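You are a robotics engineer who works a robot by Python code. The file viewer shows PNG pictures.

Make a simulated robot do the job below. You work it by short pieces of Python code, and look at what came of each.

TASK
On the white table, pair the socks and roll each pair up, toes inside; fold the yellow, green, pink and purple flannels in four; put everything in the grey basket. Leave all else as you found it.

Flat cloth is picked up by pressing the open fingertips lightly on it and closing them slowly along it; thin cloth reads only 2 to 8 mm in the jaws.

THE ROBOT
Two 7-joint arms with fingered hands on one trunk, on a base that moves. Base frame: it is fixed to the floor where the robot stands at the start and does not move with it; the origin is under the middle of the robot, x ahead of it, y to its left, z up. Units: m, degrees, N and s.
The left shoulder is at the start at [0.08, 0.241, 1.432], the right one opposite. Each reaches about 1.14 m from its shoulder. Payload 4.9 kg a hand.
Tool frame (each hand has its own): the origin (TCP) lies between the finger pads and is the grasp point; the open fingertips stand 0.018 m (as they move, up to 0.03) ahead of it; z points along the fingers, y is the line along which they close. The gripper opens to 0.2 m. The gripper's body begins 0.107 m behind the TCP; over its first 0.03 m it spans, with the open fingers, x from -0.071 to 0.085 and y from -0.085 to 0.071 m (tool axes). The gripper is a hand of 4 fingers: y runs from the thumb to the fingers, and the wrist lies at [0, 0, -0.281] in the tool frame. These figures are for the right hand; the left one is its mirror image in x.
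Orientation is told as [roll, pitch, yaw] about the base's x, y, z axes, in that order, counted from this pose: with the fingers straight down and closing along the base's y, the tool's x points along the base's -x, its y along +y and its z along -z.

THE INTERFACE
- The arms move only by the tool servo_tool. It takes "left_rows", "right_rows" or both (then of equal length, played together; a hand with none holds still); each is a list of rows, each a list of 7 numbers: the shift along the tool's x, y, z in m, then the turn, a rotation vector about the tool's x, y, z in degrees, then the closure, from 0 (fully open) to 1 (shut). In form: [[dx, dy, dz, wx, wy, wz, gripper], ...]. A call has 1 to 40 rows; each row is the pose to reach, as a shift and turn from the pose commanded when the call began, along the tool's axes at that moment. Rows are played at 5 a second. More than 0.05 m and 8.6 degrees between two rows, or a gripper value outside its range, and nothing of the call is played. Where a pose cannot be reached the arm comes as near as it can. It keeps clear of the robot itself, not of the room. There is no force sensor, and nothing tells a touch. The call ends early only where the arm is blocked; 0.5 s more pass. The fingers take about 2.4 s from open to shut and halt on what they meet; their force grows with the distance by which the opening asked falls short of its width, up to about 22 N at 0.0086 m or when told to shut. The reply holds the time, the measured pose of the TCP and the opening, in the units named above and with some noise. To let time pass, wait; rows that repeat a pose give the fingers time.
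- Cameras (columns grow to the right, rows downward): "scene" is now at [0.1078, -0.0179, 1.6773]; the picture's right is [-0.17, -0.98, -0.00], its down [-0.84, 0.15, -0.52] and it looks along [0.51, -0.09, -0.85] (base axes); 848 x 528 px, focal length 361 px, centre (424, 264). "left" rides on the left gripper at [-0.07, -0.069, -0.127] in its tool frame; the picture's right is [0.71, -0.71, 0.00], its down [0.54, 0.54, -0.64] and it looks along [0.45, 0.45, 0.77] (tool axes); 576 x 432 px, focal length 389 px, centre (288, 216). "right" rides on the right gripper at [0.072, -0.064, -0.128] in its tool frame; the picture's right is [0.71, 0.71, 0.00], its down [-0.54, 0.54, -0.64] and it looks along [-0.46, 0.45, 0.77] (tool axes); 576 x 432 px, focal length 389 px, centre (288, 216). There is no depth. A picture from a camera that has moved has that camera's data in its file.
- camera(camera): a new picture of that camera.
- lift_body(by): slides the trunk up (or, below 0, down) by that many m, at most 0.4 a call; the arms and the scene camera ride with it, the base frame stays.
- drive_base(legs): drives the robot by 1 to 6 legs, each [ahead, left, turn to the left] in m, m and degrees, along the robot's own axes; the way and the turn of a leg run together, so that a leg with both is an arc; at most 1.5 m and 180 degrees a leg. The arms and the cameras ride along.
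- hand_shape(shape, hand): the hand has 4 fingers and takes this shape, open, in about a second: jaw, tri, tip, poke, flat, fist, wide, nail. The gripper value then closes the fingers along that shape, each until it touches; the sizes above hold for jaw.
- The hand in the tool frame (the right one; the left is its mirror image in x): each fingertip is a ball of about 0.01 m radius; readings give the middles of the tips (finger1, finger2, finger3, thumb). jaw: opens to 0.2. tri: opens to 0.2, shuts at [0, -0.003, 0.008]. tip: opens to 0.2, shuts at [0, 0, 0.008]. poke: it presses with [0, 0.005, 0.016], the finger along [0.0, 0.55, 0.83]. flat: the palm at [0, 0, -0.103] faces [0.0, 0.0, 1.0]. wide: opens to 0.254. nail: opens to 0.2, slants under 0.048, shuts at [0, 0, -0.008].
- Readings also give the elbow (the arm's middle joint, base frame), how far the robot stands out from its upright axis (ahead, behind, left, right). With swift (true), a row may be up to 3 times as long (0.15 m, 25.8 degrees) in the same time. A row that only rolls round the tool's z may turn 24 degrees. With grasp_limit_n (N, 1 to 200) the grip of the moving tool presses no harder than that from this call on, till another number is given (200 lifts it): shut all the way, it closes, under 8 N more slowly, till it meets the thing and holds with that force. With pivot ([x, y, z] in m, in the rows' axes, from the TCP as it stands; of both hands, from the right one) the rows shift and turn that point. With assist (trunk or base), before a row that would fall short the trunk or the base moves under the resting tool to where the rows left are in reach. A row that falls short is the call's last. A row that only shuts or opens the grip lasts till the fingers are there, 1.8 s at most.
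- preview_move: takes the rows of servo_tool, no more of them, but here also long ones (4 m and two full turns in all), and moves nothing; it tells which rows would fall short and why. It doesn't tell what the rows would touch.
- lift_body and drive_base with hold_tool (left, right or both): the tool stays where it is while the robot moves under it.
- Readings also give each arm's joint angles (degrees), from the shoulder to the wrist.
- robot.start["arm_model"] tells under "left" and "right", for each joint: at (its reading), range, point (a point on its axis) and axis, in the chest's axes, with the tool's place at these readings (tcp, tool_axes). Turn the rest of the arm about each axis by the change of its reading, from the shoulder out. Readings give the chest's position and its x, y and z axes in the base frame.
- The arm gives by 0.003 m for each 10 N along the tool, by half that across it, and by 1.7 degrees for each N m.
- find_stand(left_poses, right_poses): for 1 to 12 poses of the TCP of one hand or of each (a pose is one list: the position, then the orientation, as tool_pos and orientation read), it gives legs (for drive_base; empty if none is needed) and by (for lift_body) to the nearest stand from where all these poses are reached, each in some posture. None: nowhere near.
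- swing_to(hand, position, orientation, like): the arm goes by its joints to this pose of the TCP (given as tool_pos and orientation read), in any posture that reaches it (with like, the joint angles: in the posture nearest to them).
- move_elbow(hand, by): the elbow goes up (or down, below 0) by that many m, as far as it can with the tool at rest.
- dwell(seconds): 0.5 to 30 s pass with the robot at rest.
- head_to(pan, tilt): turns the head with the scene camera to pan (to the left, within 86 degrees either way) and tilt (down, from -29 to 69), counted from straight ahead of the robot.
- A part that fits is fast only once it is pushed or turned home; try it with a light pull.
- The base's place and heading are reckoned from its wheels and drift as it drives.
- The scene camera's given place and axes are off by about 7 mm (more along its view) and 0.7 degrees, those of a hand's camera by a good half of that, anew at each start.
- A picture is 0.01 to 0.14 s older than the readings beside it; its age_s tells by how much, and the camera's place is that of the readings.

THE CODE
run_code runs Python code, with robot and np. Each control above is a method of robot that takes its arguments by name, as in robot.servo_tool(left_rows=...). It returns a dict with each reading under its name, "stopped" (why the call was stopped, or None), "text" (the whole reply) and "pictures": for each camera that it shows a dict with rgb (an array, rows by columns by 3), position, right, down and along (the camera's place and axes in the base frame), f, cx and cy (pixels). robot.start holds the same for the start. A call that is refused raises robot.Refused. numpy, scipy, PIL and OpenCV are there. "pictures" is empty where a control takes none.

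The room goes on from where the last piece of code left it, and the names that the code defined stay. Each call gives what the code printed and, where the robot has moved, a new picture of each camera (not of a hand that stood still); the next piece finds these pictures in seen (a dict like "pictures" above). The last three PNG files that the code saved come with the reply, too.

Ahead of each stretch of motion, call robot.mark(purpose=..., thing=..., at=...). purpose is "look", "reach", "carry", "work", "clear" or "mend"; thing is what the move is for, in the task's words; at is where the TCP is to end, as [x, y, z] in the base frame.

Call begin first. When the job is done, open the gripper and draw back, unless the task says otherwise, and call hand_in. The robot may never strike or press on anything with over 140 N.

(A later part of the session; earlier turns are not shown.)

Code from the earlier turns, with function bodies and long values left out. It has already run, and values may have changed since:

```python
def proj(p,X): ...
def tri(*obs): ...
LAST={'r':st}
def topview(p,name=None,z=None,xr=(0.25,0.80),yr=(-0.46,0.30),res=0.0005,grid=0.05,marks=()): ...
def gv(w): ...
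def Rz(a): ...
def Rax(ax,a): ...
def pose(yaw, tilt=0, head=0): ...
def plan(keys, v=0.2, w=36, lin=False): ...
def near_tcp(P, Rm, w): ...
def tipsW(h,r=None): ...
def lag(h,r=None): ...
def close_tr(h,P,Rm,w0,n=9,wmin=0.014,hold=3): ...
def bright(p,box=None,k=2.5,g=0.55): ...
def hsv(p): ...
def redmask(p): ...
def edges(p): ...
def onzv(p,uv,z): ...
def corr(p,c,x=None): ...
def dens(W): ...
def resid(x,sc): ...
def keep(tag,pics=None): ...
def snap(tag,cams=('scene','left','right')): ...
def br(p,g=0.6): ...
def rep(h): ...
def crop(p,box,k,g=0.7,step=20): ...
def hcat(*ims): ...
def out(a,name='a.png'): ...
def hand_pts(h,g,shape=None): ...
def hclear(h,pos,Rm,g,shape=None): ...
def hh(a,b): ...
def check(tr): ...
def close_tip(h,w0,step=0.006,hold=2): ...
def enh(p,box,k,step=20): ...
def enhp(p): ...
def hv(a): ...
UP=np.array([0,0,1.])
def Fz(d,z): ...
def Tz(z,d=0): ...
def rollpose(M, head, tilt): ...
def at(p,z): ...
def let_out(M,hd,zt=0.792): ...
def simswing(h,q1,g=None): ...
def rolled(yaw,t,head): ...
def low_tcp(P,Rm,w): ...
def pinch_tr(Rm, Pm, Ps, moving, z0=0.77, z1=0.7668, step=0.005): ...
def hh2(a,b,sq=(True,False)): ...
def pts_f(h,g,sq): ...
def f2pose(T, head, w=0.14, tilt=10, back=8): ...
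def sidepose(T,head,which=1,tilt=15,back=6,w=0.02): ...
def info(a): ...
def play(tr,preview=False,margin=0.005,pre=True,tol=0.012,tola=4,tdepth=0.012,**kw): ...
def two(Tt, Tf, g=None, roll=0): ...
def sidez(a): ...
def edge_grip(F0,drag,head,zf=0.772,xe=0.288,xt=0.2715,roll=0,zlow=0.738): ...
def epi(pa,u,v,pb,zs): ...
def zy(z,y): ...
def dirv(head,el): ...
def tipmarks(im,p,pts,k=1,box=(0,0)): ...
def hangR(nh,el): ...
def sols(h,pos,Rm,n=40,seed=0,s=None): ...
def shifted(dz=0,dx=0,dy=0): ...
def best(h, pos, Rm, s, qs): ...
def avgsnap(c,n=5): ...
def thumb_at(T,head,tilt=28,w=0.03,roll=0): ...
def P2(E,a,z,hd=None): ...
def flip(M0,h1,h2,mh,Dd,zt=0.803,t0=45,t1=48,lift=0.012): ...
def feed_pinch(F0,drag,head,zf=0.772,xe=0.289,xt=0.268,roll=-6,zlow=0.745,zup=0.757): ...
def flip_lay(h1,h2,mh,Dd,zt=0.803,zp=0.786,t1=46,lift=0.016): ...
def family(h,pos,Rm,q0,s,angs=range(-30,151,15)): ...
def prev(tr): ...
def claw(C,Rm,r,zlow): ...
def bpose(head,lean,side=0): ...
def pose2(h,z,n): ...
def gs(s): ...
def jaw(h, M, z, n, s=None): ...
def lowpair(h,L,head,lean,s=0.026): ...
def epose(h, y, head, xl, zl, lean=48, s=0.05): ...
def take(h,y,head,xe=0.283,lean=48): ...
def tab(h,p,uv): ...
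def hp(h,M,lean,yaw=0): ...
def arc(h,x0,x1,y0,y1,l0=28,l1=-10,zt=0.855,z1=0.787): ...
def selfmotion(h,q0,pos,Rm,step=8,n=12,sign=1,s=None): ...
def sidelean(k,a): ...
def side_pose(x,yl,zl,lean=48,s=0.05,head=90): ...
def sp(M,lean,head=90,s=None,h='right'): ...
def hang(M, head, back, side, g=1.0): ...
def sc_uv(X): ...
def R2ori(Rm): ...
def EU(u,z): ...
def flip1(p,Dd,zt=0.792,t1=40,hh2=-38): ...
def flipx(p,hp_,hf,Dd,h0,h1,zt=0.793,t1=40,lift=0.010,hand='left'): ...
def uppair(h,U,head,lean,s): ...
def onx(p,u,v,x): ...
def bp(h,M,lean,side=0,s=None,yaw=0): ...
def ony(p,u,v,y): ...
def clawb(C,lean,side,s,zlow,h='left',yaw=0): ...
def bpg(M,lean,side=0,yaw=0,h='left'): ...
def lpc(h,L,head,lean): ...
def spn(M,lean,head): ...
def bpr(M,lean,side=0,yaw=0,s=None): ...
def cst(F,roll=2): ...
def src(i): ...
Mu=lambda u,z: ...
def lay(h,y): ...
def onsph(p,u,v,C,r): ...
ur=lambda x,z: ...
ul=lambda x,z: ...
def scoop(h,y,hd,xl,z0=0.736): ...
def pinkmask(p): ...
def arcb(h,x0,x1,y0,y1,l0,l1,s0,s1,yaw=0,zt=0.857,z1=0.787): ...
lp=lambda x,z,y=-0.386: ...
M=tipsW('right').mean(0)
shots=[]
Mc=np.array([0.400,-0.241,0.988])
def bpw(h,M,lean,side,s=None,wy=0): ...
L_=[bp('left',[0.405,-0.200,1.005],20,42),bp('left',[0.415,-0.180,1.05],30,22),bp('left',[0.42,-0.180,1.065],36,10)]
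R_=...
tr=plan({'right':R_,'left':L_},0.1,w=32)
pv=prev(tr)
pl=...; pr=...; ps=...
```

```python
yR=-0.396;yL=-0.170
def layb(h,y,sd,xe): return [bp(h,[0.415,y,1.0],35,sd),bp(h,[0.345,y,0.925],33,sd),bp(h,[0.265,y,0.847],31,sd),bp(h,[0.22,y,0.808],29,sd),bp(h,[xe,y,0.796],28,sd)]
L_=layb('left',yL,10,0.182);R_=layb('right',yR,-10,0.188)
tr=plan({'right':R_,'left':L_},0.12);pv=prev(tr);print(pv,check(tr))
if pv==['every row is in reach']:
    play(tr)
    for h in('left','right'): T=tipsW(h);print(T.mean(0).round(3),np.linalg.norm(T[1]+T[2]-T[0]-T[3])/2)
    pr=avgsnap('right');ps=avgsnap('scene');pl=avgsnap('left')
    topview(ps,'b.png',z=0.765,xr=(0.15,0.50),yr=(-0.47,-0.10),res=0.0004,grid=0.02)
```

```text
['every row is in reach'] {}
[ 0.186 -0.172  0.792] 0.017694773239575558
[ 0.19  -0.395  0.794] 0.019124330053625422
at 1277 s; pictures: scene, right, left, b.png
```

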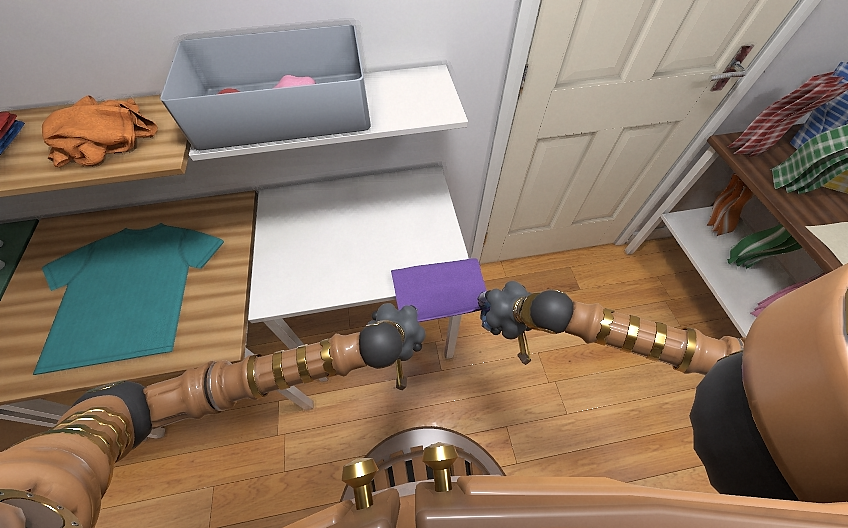

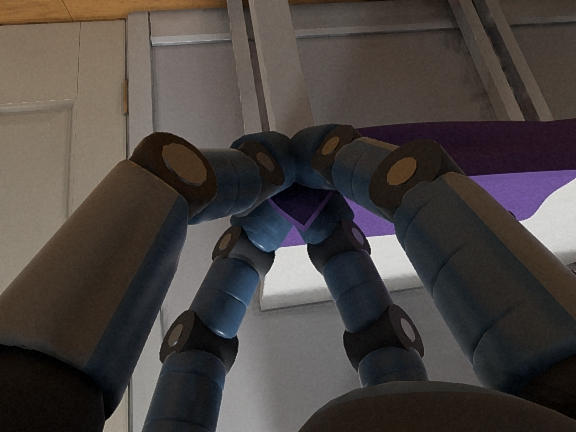

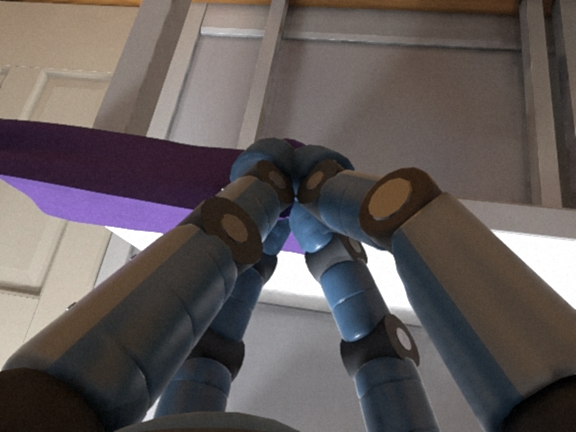

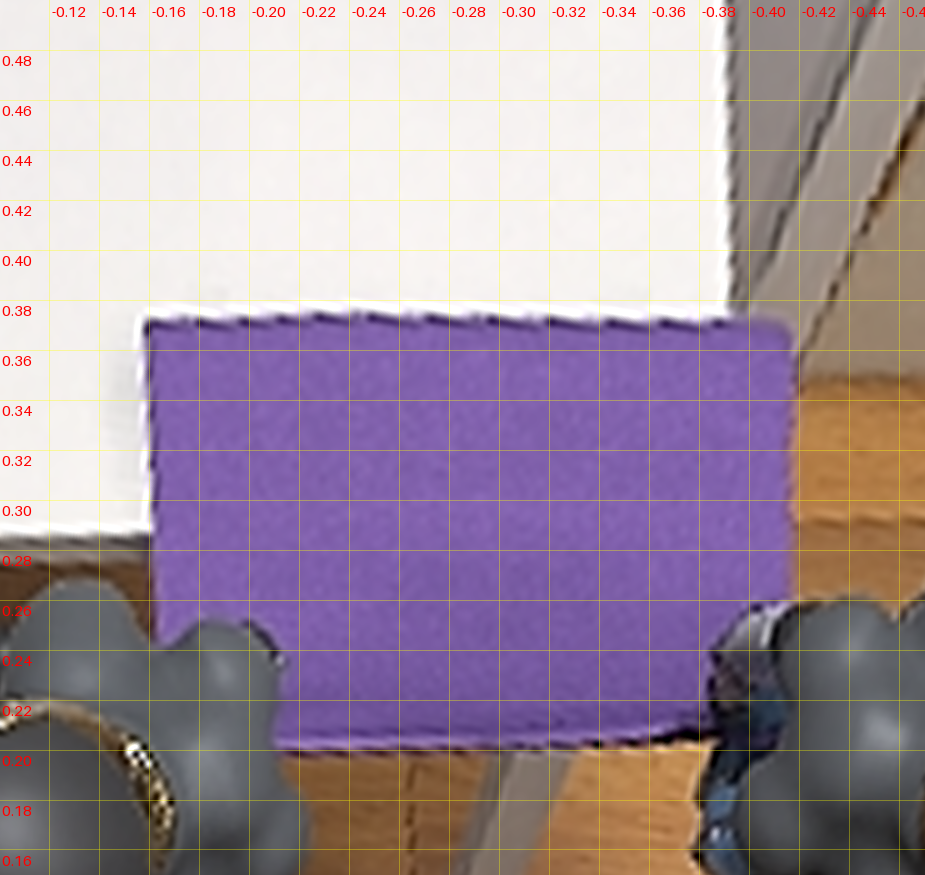

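```python
def relay(h,y,sd,dx): return [bp(h,[0.27+dx,y,0.90],31,sd),bp(h,[0.385+dx,y,1.03],35,sd),bp(h,[0.452+dx,y,1.045],38,sd),(*bp(h,[0.456+dx,y,1.035],38,sd),0.8),bp(h,[0.43+dx,y,0.985],36,sd),bp(h,[0.36+dx,y,0.915],33,sd),bp(h,[0.285+dx,y,0.845],31,sd),bp(h,[0.235+dx,y,0.805],29,sd),bp(h,[0.218+dx,y,0.80],28,sd)]
L_=relay('left',yL,10,0);R_=relay('right',yR,-10,0.004)
robot.mark(purpose='mend',thing='purple flannel',at=[0.22,yR,0.80])
tr=plan({'right':R_,'left':L_},0.14);pv=prev(tr);print(pv,check(tr))
if pv==['every row is in reach']:
    play(tr)
    for h in('left','right'): T=tipsW(h);print(T.mean(0).round(3),np.linalg.norm(T[1]+T[2]-T[0]-T[3])/2)
    pr=avgsnap('right');ps=avgsnap('scene');pl=avgsnap('left')
    topview(ps,'b.png',z=0.765,xr=(0.15,0.50),yr=(-0.47,-0.10),res=0.0004,grid=0.02)
```

```text
['every row is in reach'] {}
[ 0.222 -0.172  0.796] 0.017694773239575592
[ 0.224 -0.394  0.797] 0.018546563023913595
at 1284 s; pictures: scene, right, left, b.png
```

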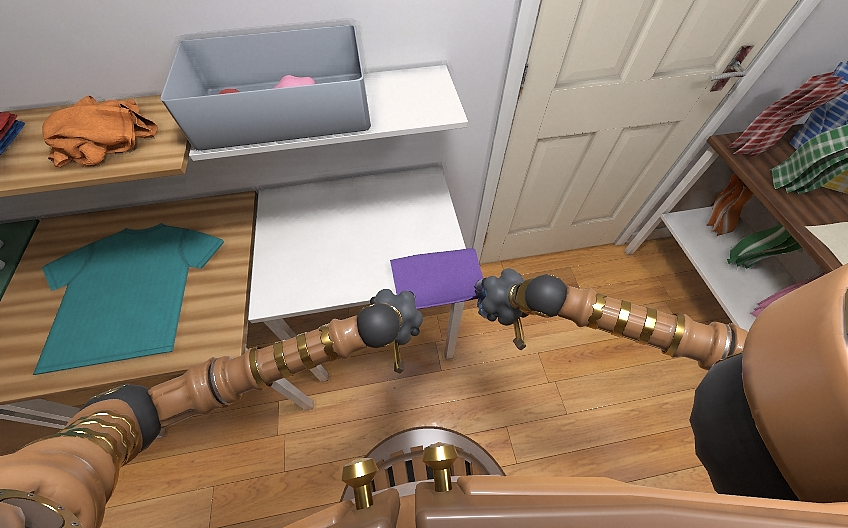

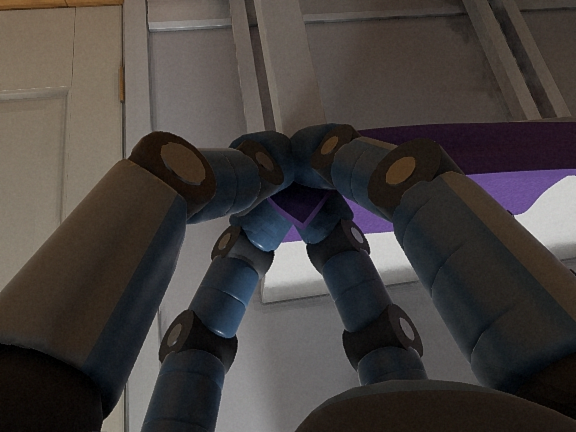

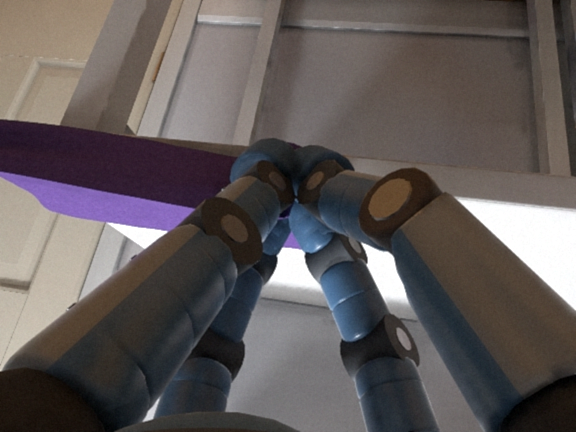

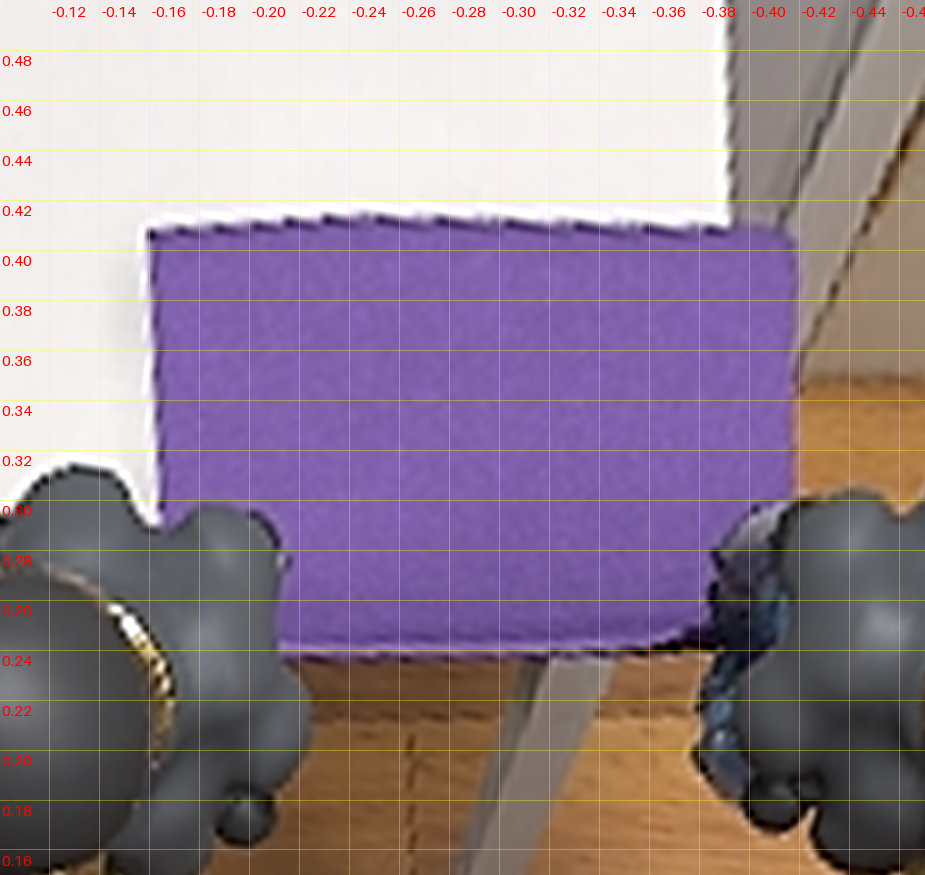

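```python
import time, inspect
pr=avgsnap('right');ps=avgsnap('scene');pl=avgsnap('left')
topview(ps,'b.png',z=0.765,xr=(0.15,0.50),yr=(-0.47,-0.10),res=0.0004,grid=0.02)
out(hcat(crop(pl,(0,0,576,432),1.2,0.55,40),crop(pr,(0,0,576,432),1.2,0.55,40)),'a.png')
for h in('left','right'): print(tipsW(h).round(4))
```

```text
[[ 0.2136 -0.1786  0.7908]
 [ 0.2305 -0.1793  0.8014]
 [ 0.2281 -0.1659  0.8002]
 [ 0.2144 -0.1658  0.7929]]
[[ 0.2161 -0.3883  0.7932]
 [ 0.2302 -0.387   0.801 ]
 [ 0.2331 -0.4002  0.8034]
 [ 0.2156 -0.4019  0.792 ]]
at 1284 s; pictures: b.png, a.png
```

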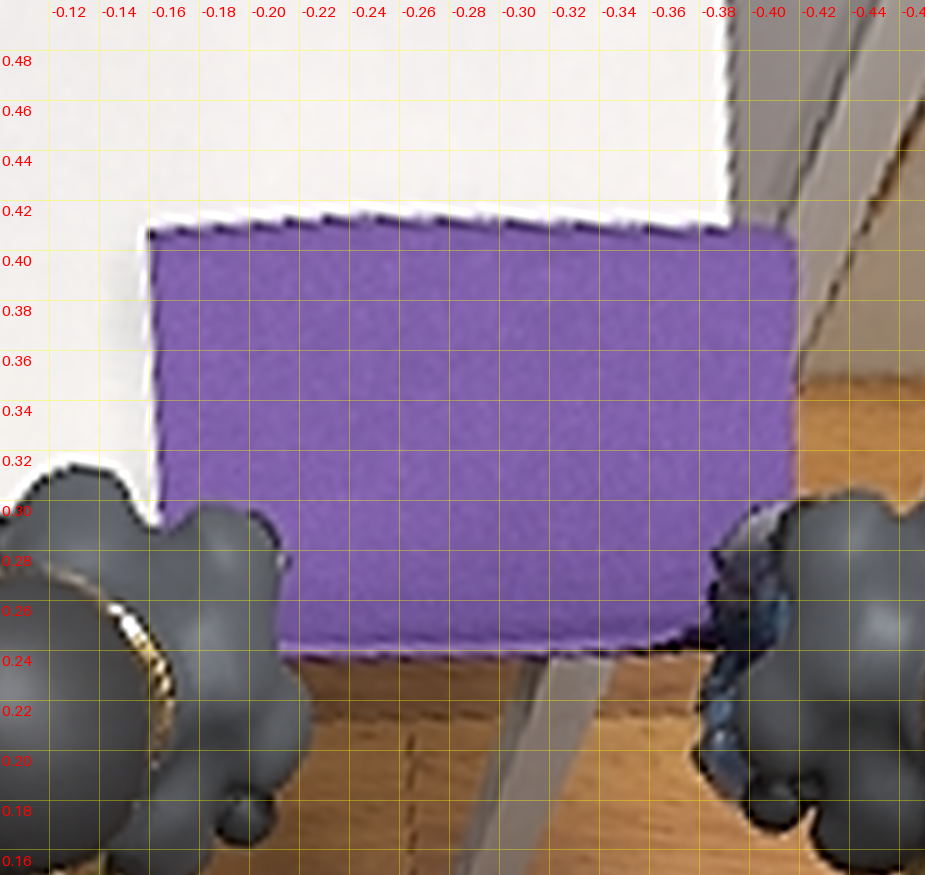

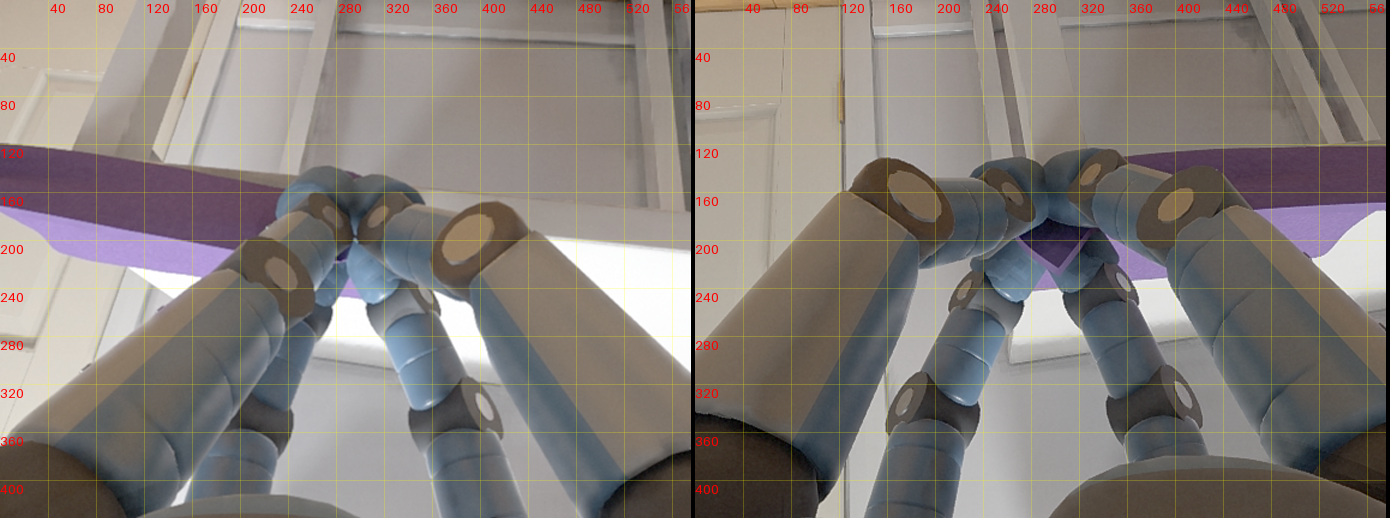

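```python
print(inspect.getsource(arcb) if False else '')
Lf=arcb('left',0.218,0.356,-0.170,-0.168,28,-10,10,10,zt=0.848)
Rf=arcb('right',0.222,0.356,-0.396,-0.398,28,-10,-10,-8,zt=0.848)
for k in Lf: print(np.round(k[0],3))
tr=plan({'left':Lf,'right':Rf},0.11);pv=prev(tr);print(pv,check(tr))
if pv==['every row is in reach']:
    robot.mark(purpose='work',thing='purple flannel',at=[0.356,-0.398,0.787])
    play(tr)
    for h in('left','right'): T=tipsW(h);print(T.mean(0).round(3),np.linalg.norm(T[1]+T[2]-T[0]-T[3])/2)
    pl=avgsnap('left');pr=avgsnap('right');ps=avgsnap('scene')
    topview(ps,'b.png',z=0.770,xr=(0.22,0.50),yr=(-0.47,-0.10),res=0.0004,grid=0.02)
    out(hcat(crop(pl,(0,0,576,432),1.2,0.55,40),crop(pr,(0,0,576,432),1.2,0.55,40)),'a.png')
```

```text
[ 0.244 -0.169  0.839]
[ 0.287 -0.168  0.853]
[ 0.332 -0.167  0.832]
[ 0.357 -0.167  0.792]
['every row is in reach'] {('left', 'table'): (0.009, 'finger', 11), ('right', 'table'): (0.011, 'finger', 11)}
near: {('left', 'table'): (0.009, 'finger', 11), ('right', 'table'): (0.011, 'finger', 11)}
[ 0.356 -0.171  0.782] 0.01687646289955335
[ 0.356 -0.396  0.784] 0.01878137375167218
at 1287 s; pictures: scene, right, left, b.png, a.png
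```

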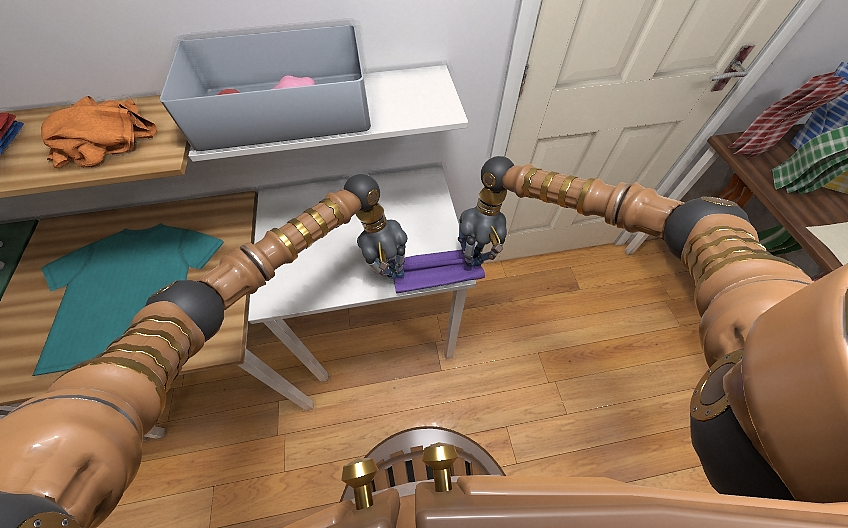

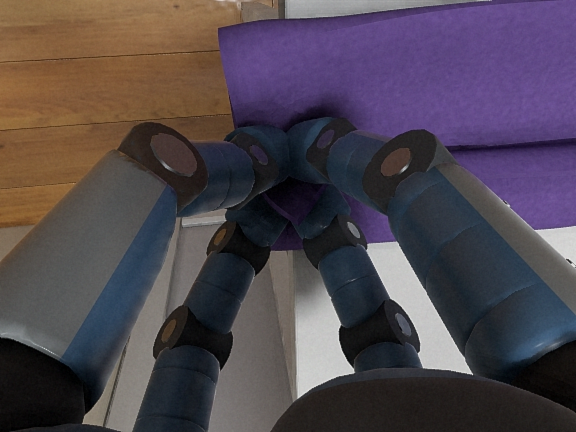

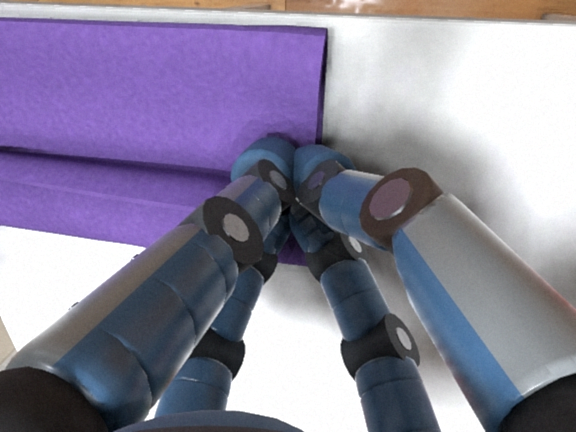

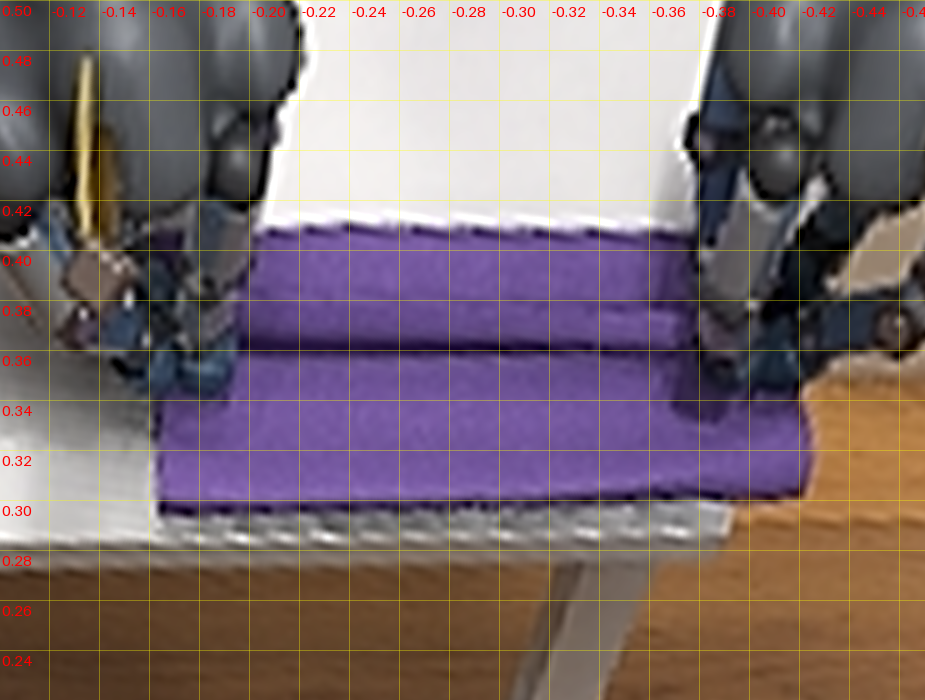

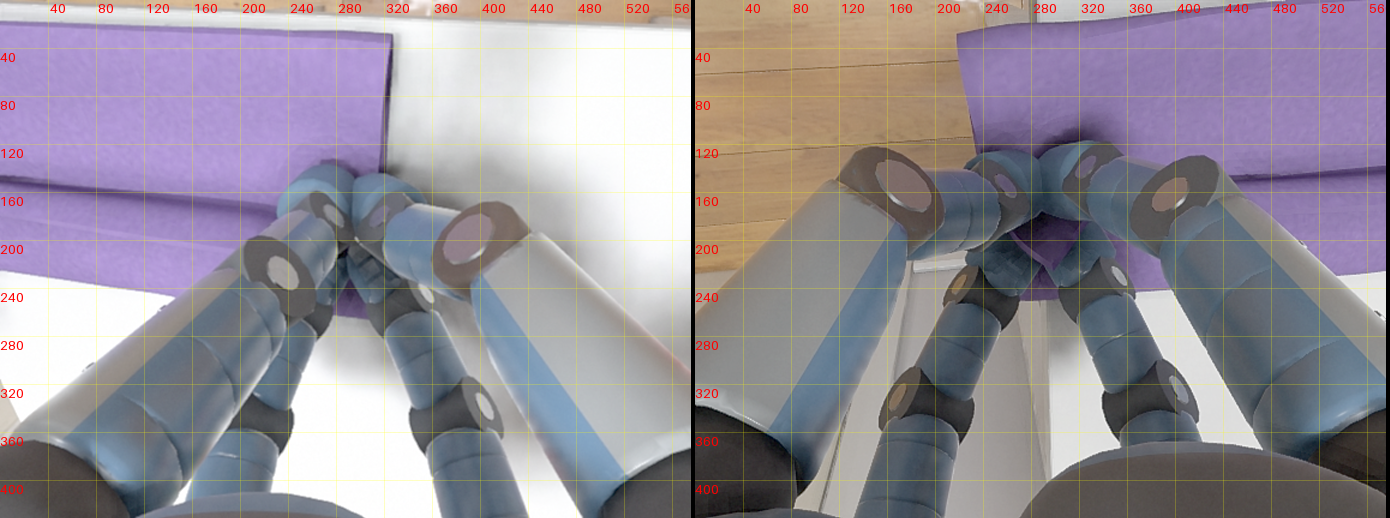

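```python
pl=avgsnap('left',6);pr=avgsnap('right',6);ps=avgsnap('scene',8)
out(crop(pl,(0,0,360,290),3.4,0.8,20),'a.png')
out(crop(pr,(200,0,576,270),3.4,0.7,20),'b.png')
out(crop(ps,(380,235,500,300),10,0.8,10),'c.png')
```

```text
at 1287 s; pictures: a.png, b.png, c.png
```

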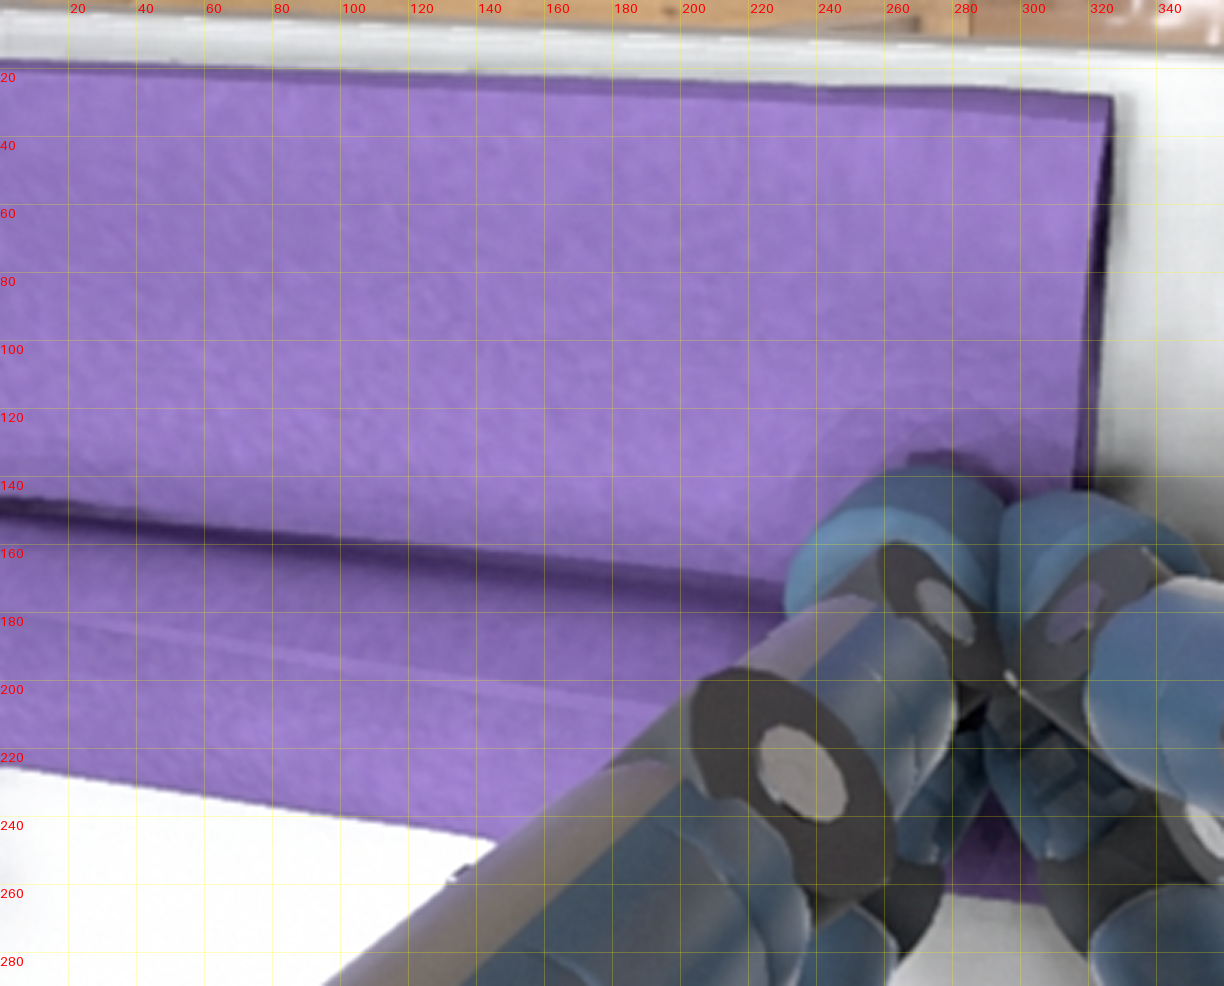

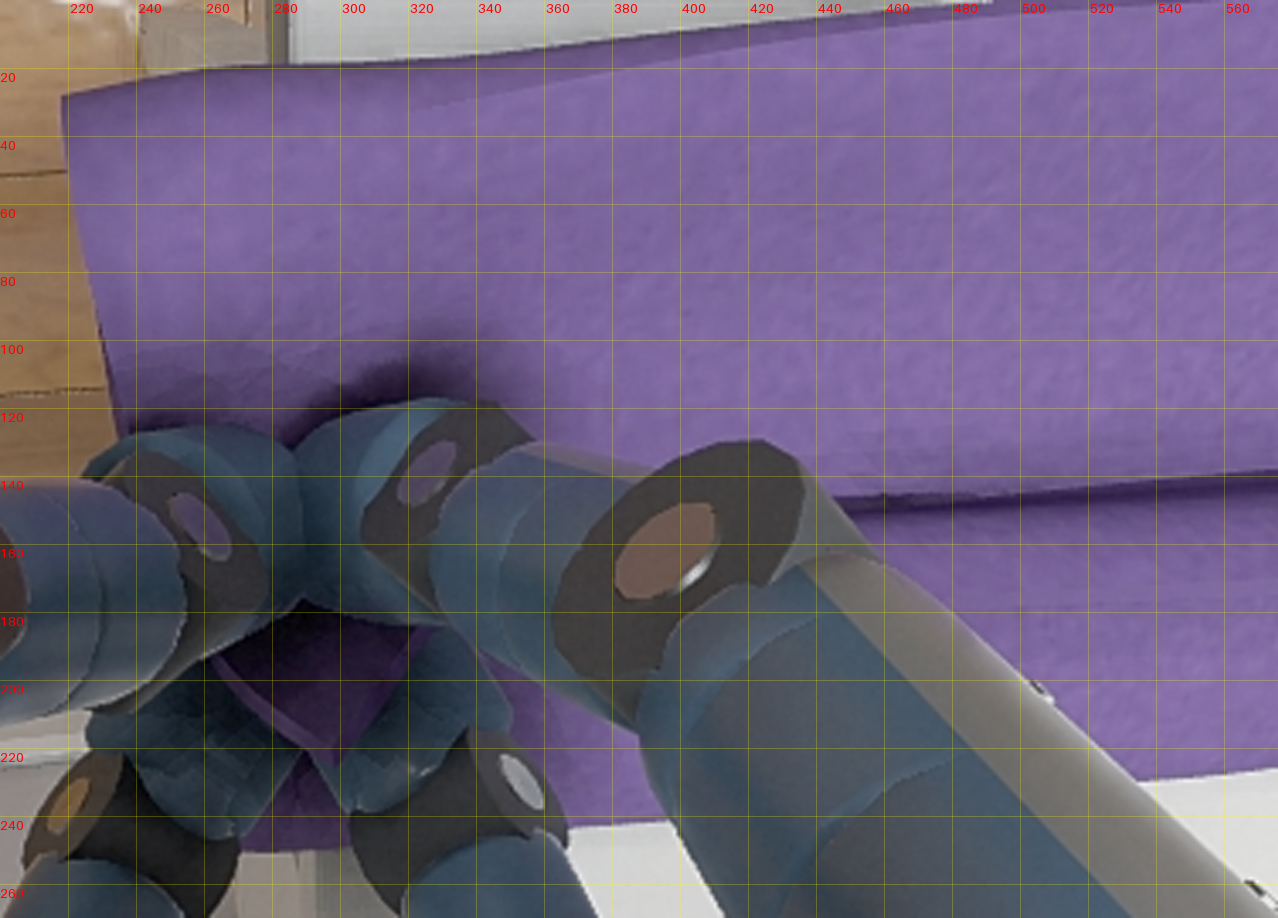

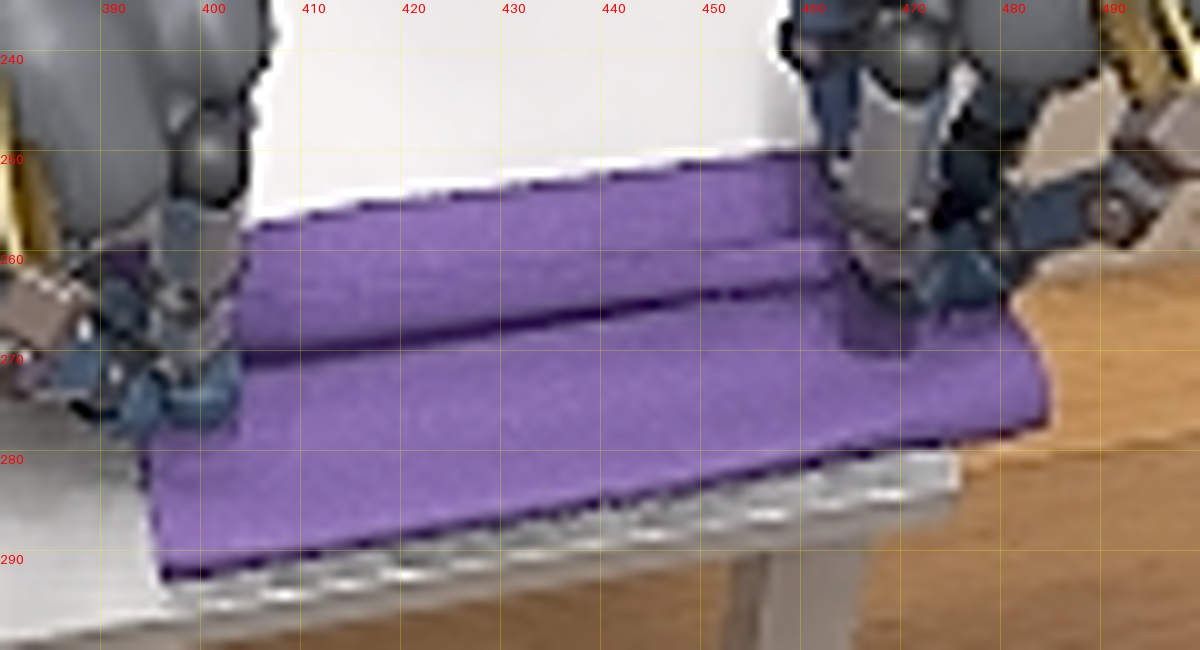

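```python
p0=robot.start['pictures']['scene']
out(bright(p0,None,1.6,0.8),'a.png')
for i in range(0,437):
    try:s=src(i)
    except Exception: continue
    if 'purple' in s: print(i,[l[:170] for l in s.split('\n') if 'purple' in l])
import glob,os
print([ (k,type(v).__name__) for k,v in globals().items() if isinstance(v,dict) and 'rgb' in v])
```

```text
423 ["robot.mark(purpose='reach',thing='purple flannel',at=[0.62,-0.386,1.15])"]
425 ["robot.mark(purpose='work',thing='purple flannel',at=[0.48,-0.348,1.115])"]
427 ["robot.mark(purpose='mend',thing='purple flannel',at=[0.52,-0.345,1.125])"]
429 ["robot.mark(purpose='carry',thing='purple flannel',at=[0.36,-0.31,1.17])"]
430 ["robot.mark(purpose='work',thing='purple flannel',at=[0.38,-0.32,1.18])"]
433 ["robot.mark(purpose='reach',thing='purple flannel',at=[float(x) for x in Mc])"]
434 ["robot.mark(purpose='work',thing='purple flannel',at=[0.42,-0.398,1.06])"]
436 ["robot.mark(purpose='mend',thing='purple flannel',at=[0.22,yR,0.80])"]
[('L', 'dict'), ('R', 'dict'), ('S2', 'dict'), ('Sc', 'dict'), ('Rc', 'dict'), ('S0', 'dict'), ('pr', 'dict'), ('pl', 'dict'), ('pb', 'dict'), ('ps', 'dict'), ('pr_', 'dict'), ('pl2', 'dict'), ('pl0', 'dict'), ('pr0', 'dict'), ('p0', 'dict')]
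at 1287 s; pictures: a.png
```

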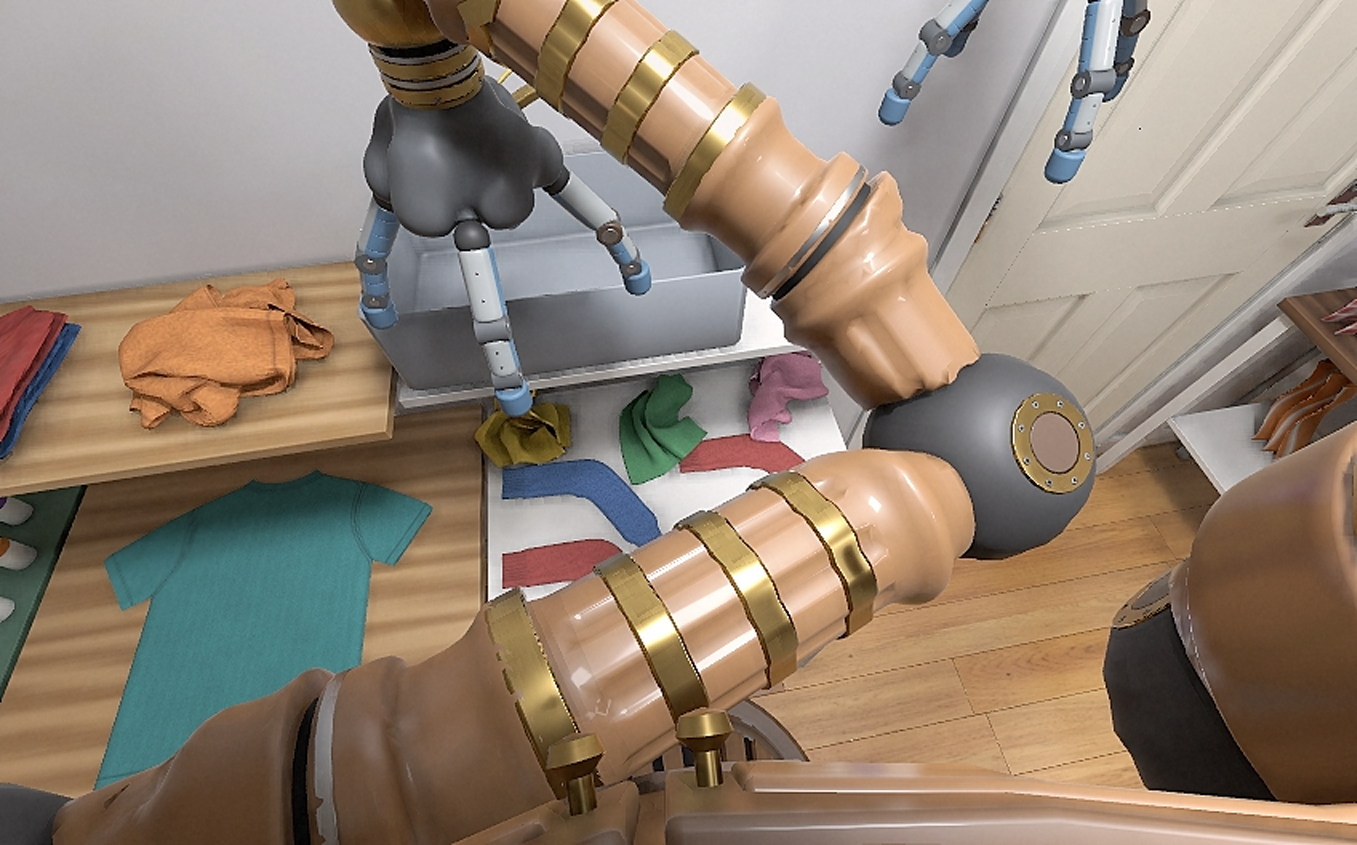

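```python
Lf=[(*bp('left',[0.366,-0.168,0.793],-11,10),0.5),(*bp('left',[0.376,-0.168,0.789],-12,10),0.5)]
Rf=[(*bp('right',[0.362,-0.398,0.792],-11,-8),0.5),(*bp('right',[0.368,-0.398,0.788],-12,-8),0.5)]
tr=plan({'left':Lf,'right':Rf},0.08);pv=prev(tr);print(pv,check(tr))
if pv==['every row is in reach']:
    play(tr)
    for h in('left','right'): T=tipsW(h);print(T.mean(0).round(3),np.linalg.norm(T[1]+T[2]-T[0]-T[3])/2)
    pl=avgsnap('left');pr=avgsnap('right');ps=avgsnap('scene',6)
    topview(ps,'b.png',z=0.770,xr=(0.22,0.50),yr=(-0.47,-0.10),res=0.0004,grid=0.02)
    out(hcat(crop(pl,(0,0,360,290),1.9,0.8,20),crop(pr,(200,0,576,290),1.9,0.7,20)),'a.png')
```

```text
['every row is in reach'] {('left', 'table'): (0.011, 'finger', 5), ('right', 'table'): (0.012, 'finger', 5)}
near: {('left', 'table'): (0.011, 'finger', 5), ('right', 'table'): (0.012, 'finger', 5)}
[ 0.376 -0.171  0.783] 0.0168764628995533
[ 0.368 -0.396  0.785] 0.018781373751672135
at 1289 s; pictures: scene, right, left, b.png, a.png
```

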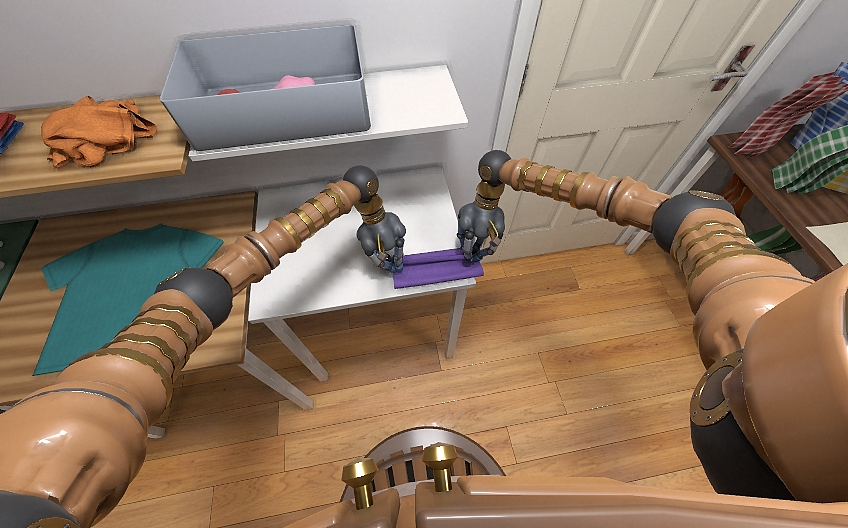

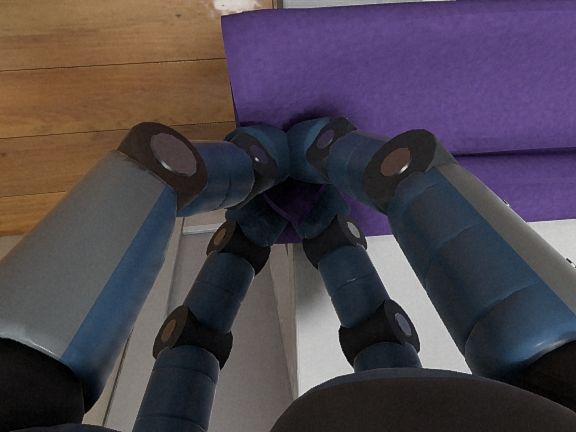

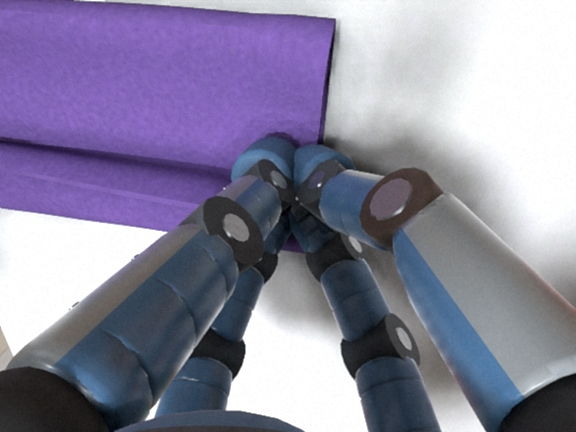

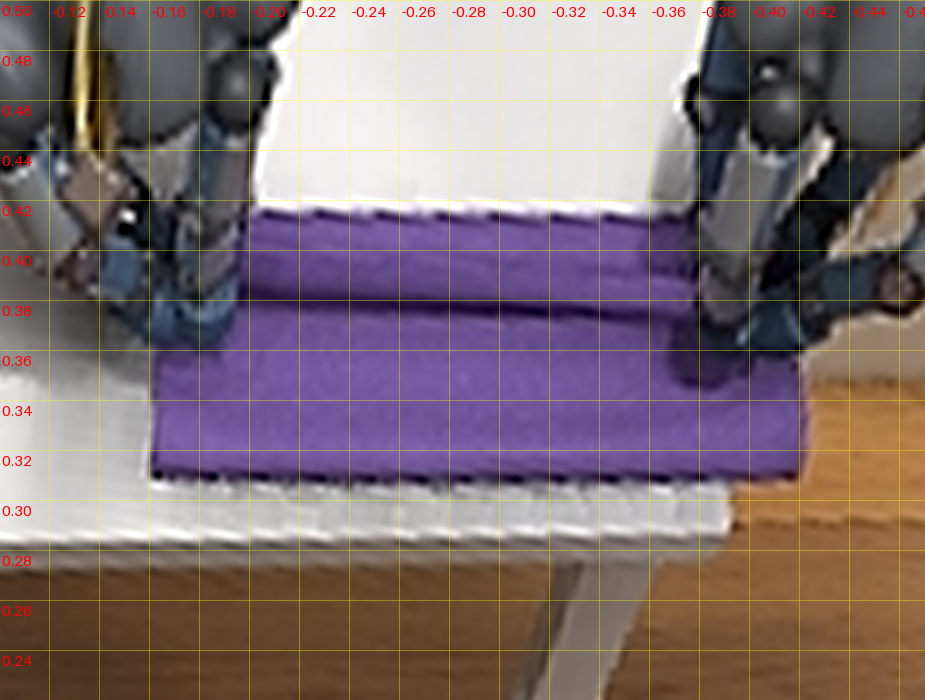

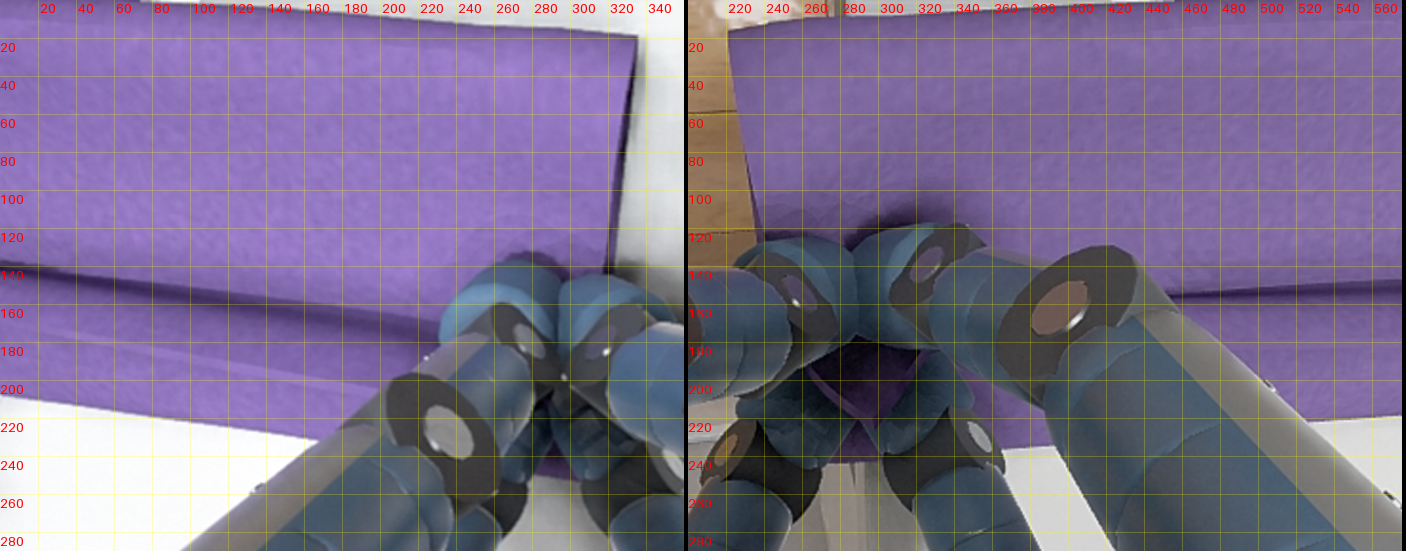

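```python
a,b=shots[-1]
print(a['position'],b['position'])
out(crop(a,(385,130,475,260),8,0.7,10),'b.png');out(crop(b,(60,0,360,330),3.2,0.55,20),'a.png')
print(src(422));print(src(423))
```

```text
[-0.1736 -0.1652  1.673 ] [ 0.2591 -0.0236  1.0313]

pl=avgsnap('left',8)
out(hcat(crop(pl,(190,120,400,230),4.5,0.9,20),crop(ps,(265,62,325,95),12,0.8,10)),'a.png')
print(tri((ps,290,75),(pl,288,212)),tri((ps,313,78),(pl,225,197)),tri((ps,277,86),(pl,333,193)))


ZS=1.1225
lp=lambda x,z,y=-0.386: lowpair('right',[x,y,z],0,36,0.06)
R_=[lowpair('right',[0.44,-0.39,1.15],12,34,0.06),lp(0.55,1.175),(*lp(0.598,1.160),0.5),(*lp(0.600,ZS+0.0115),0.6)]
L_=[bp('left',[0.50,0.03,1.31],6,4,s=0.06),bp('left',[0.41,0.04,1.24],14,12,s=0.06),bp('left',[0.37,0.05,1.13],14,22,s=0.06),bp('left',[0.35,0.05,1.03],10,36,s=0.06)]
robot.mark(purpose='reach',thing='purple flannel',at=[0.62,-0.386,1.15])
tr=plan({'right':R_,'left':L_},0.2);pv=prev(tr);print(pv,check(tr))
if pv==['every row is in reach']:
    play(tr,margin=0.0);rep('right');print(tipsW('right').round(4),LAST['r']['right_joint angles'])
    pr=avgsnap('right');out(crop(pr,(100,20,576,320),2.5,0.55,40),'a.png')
at 1289 s; pictures: b.png, a.png
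```

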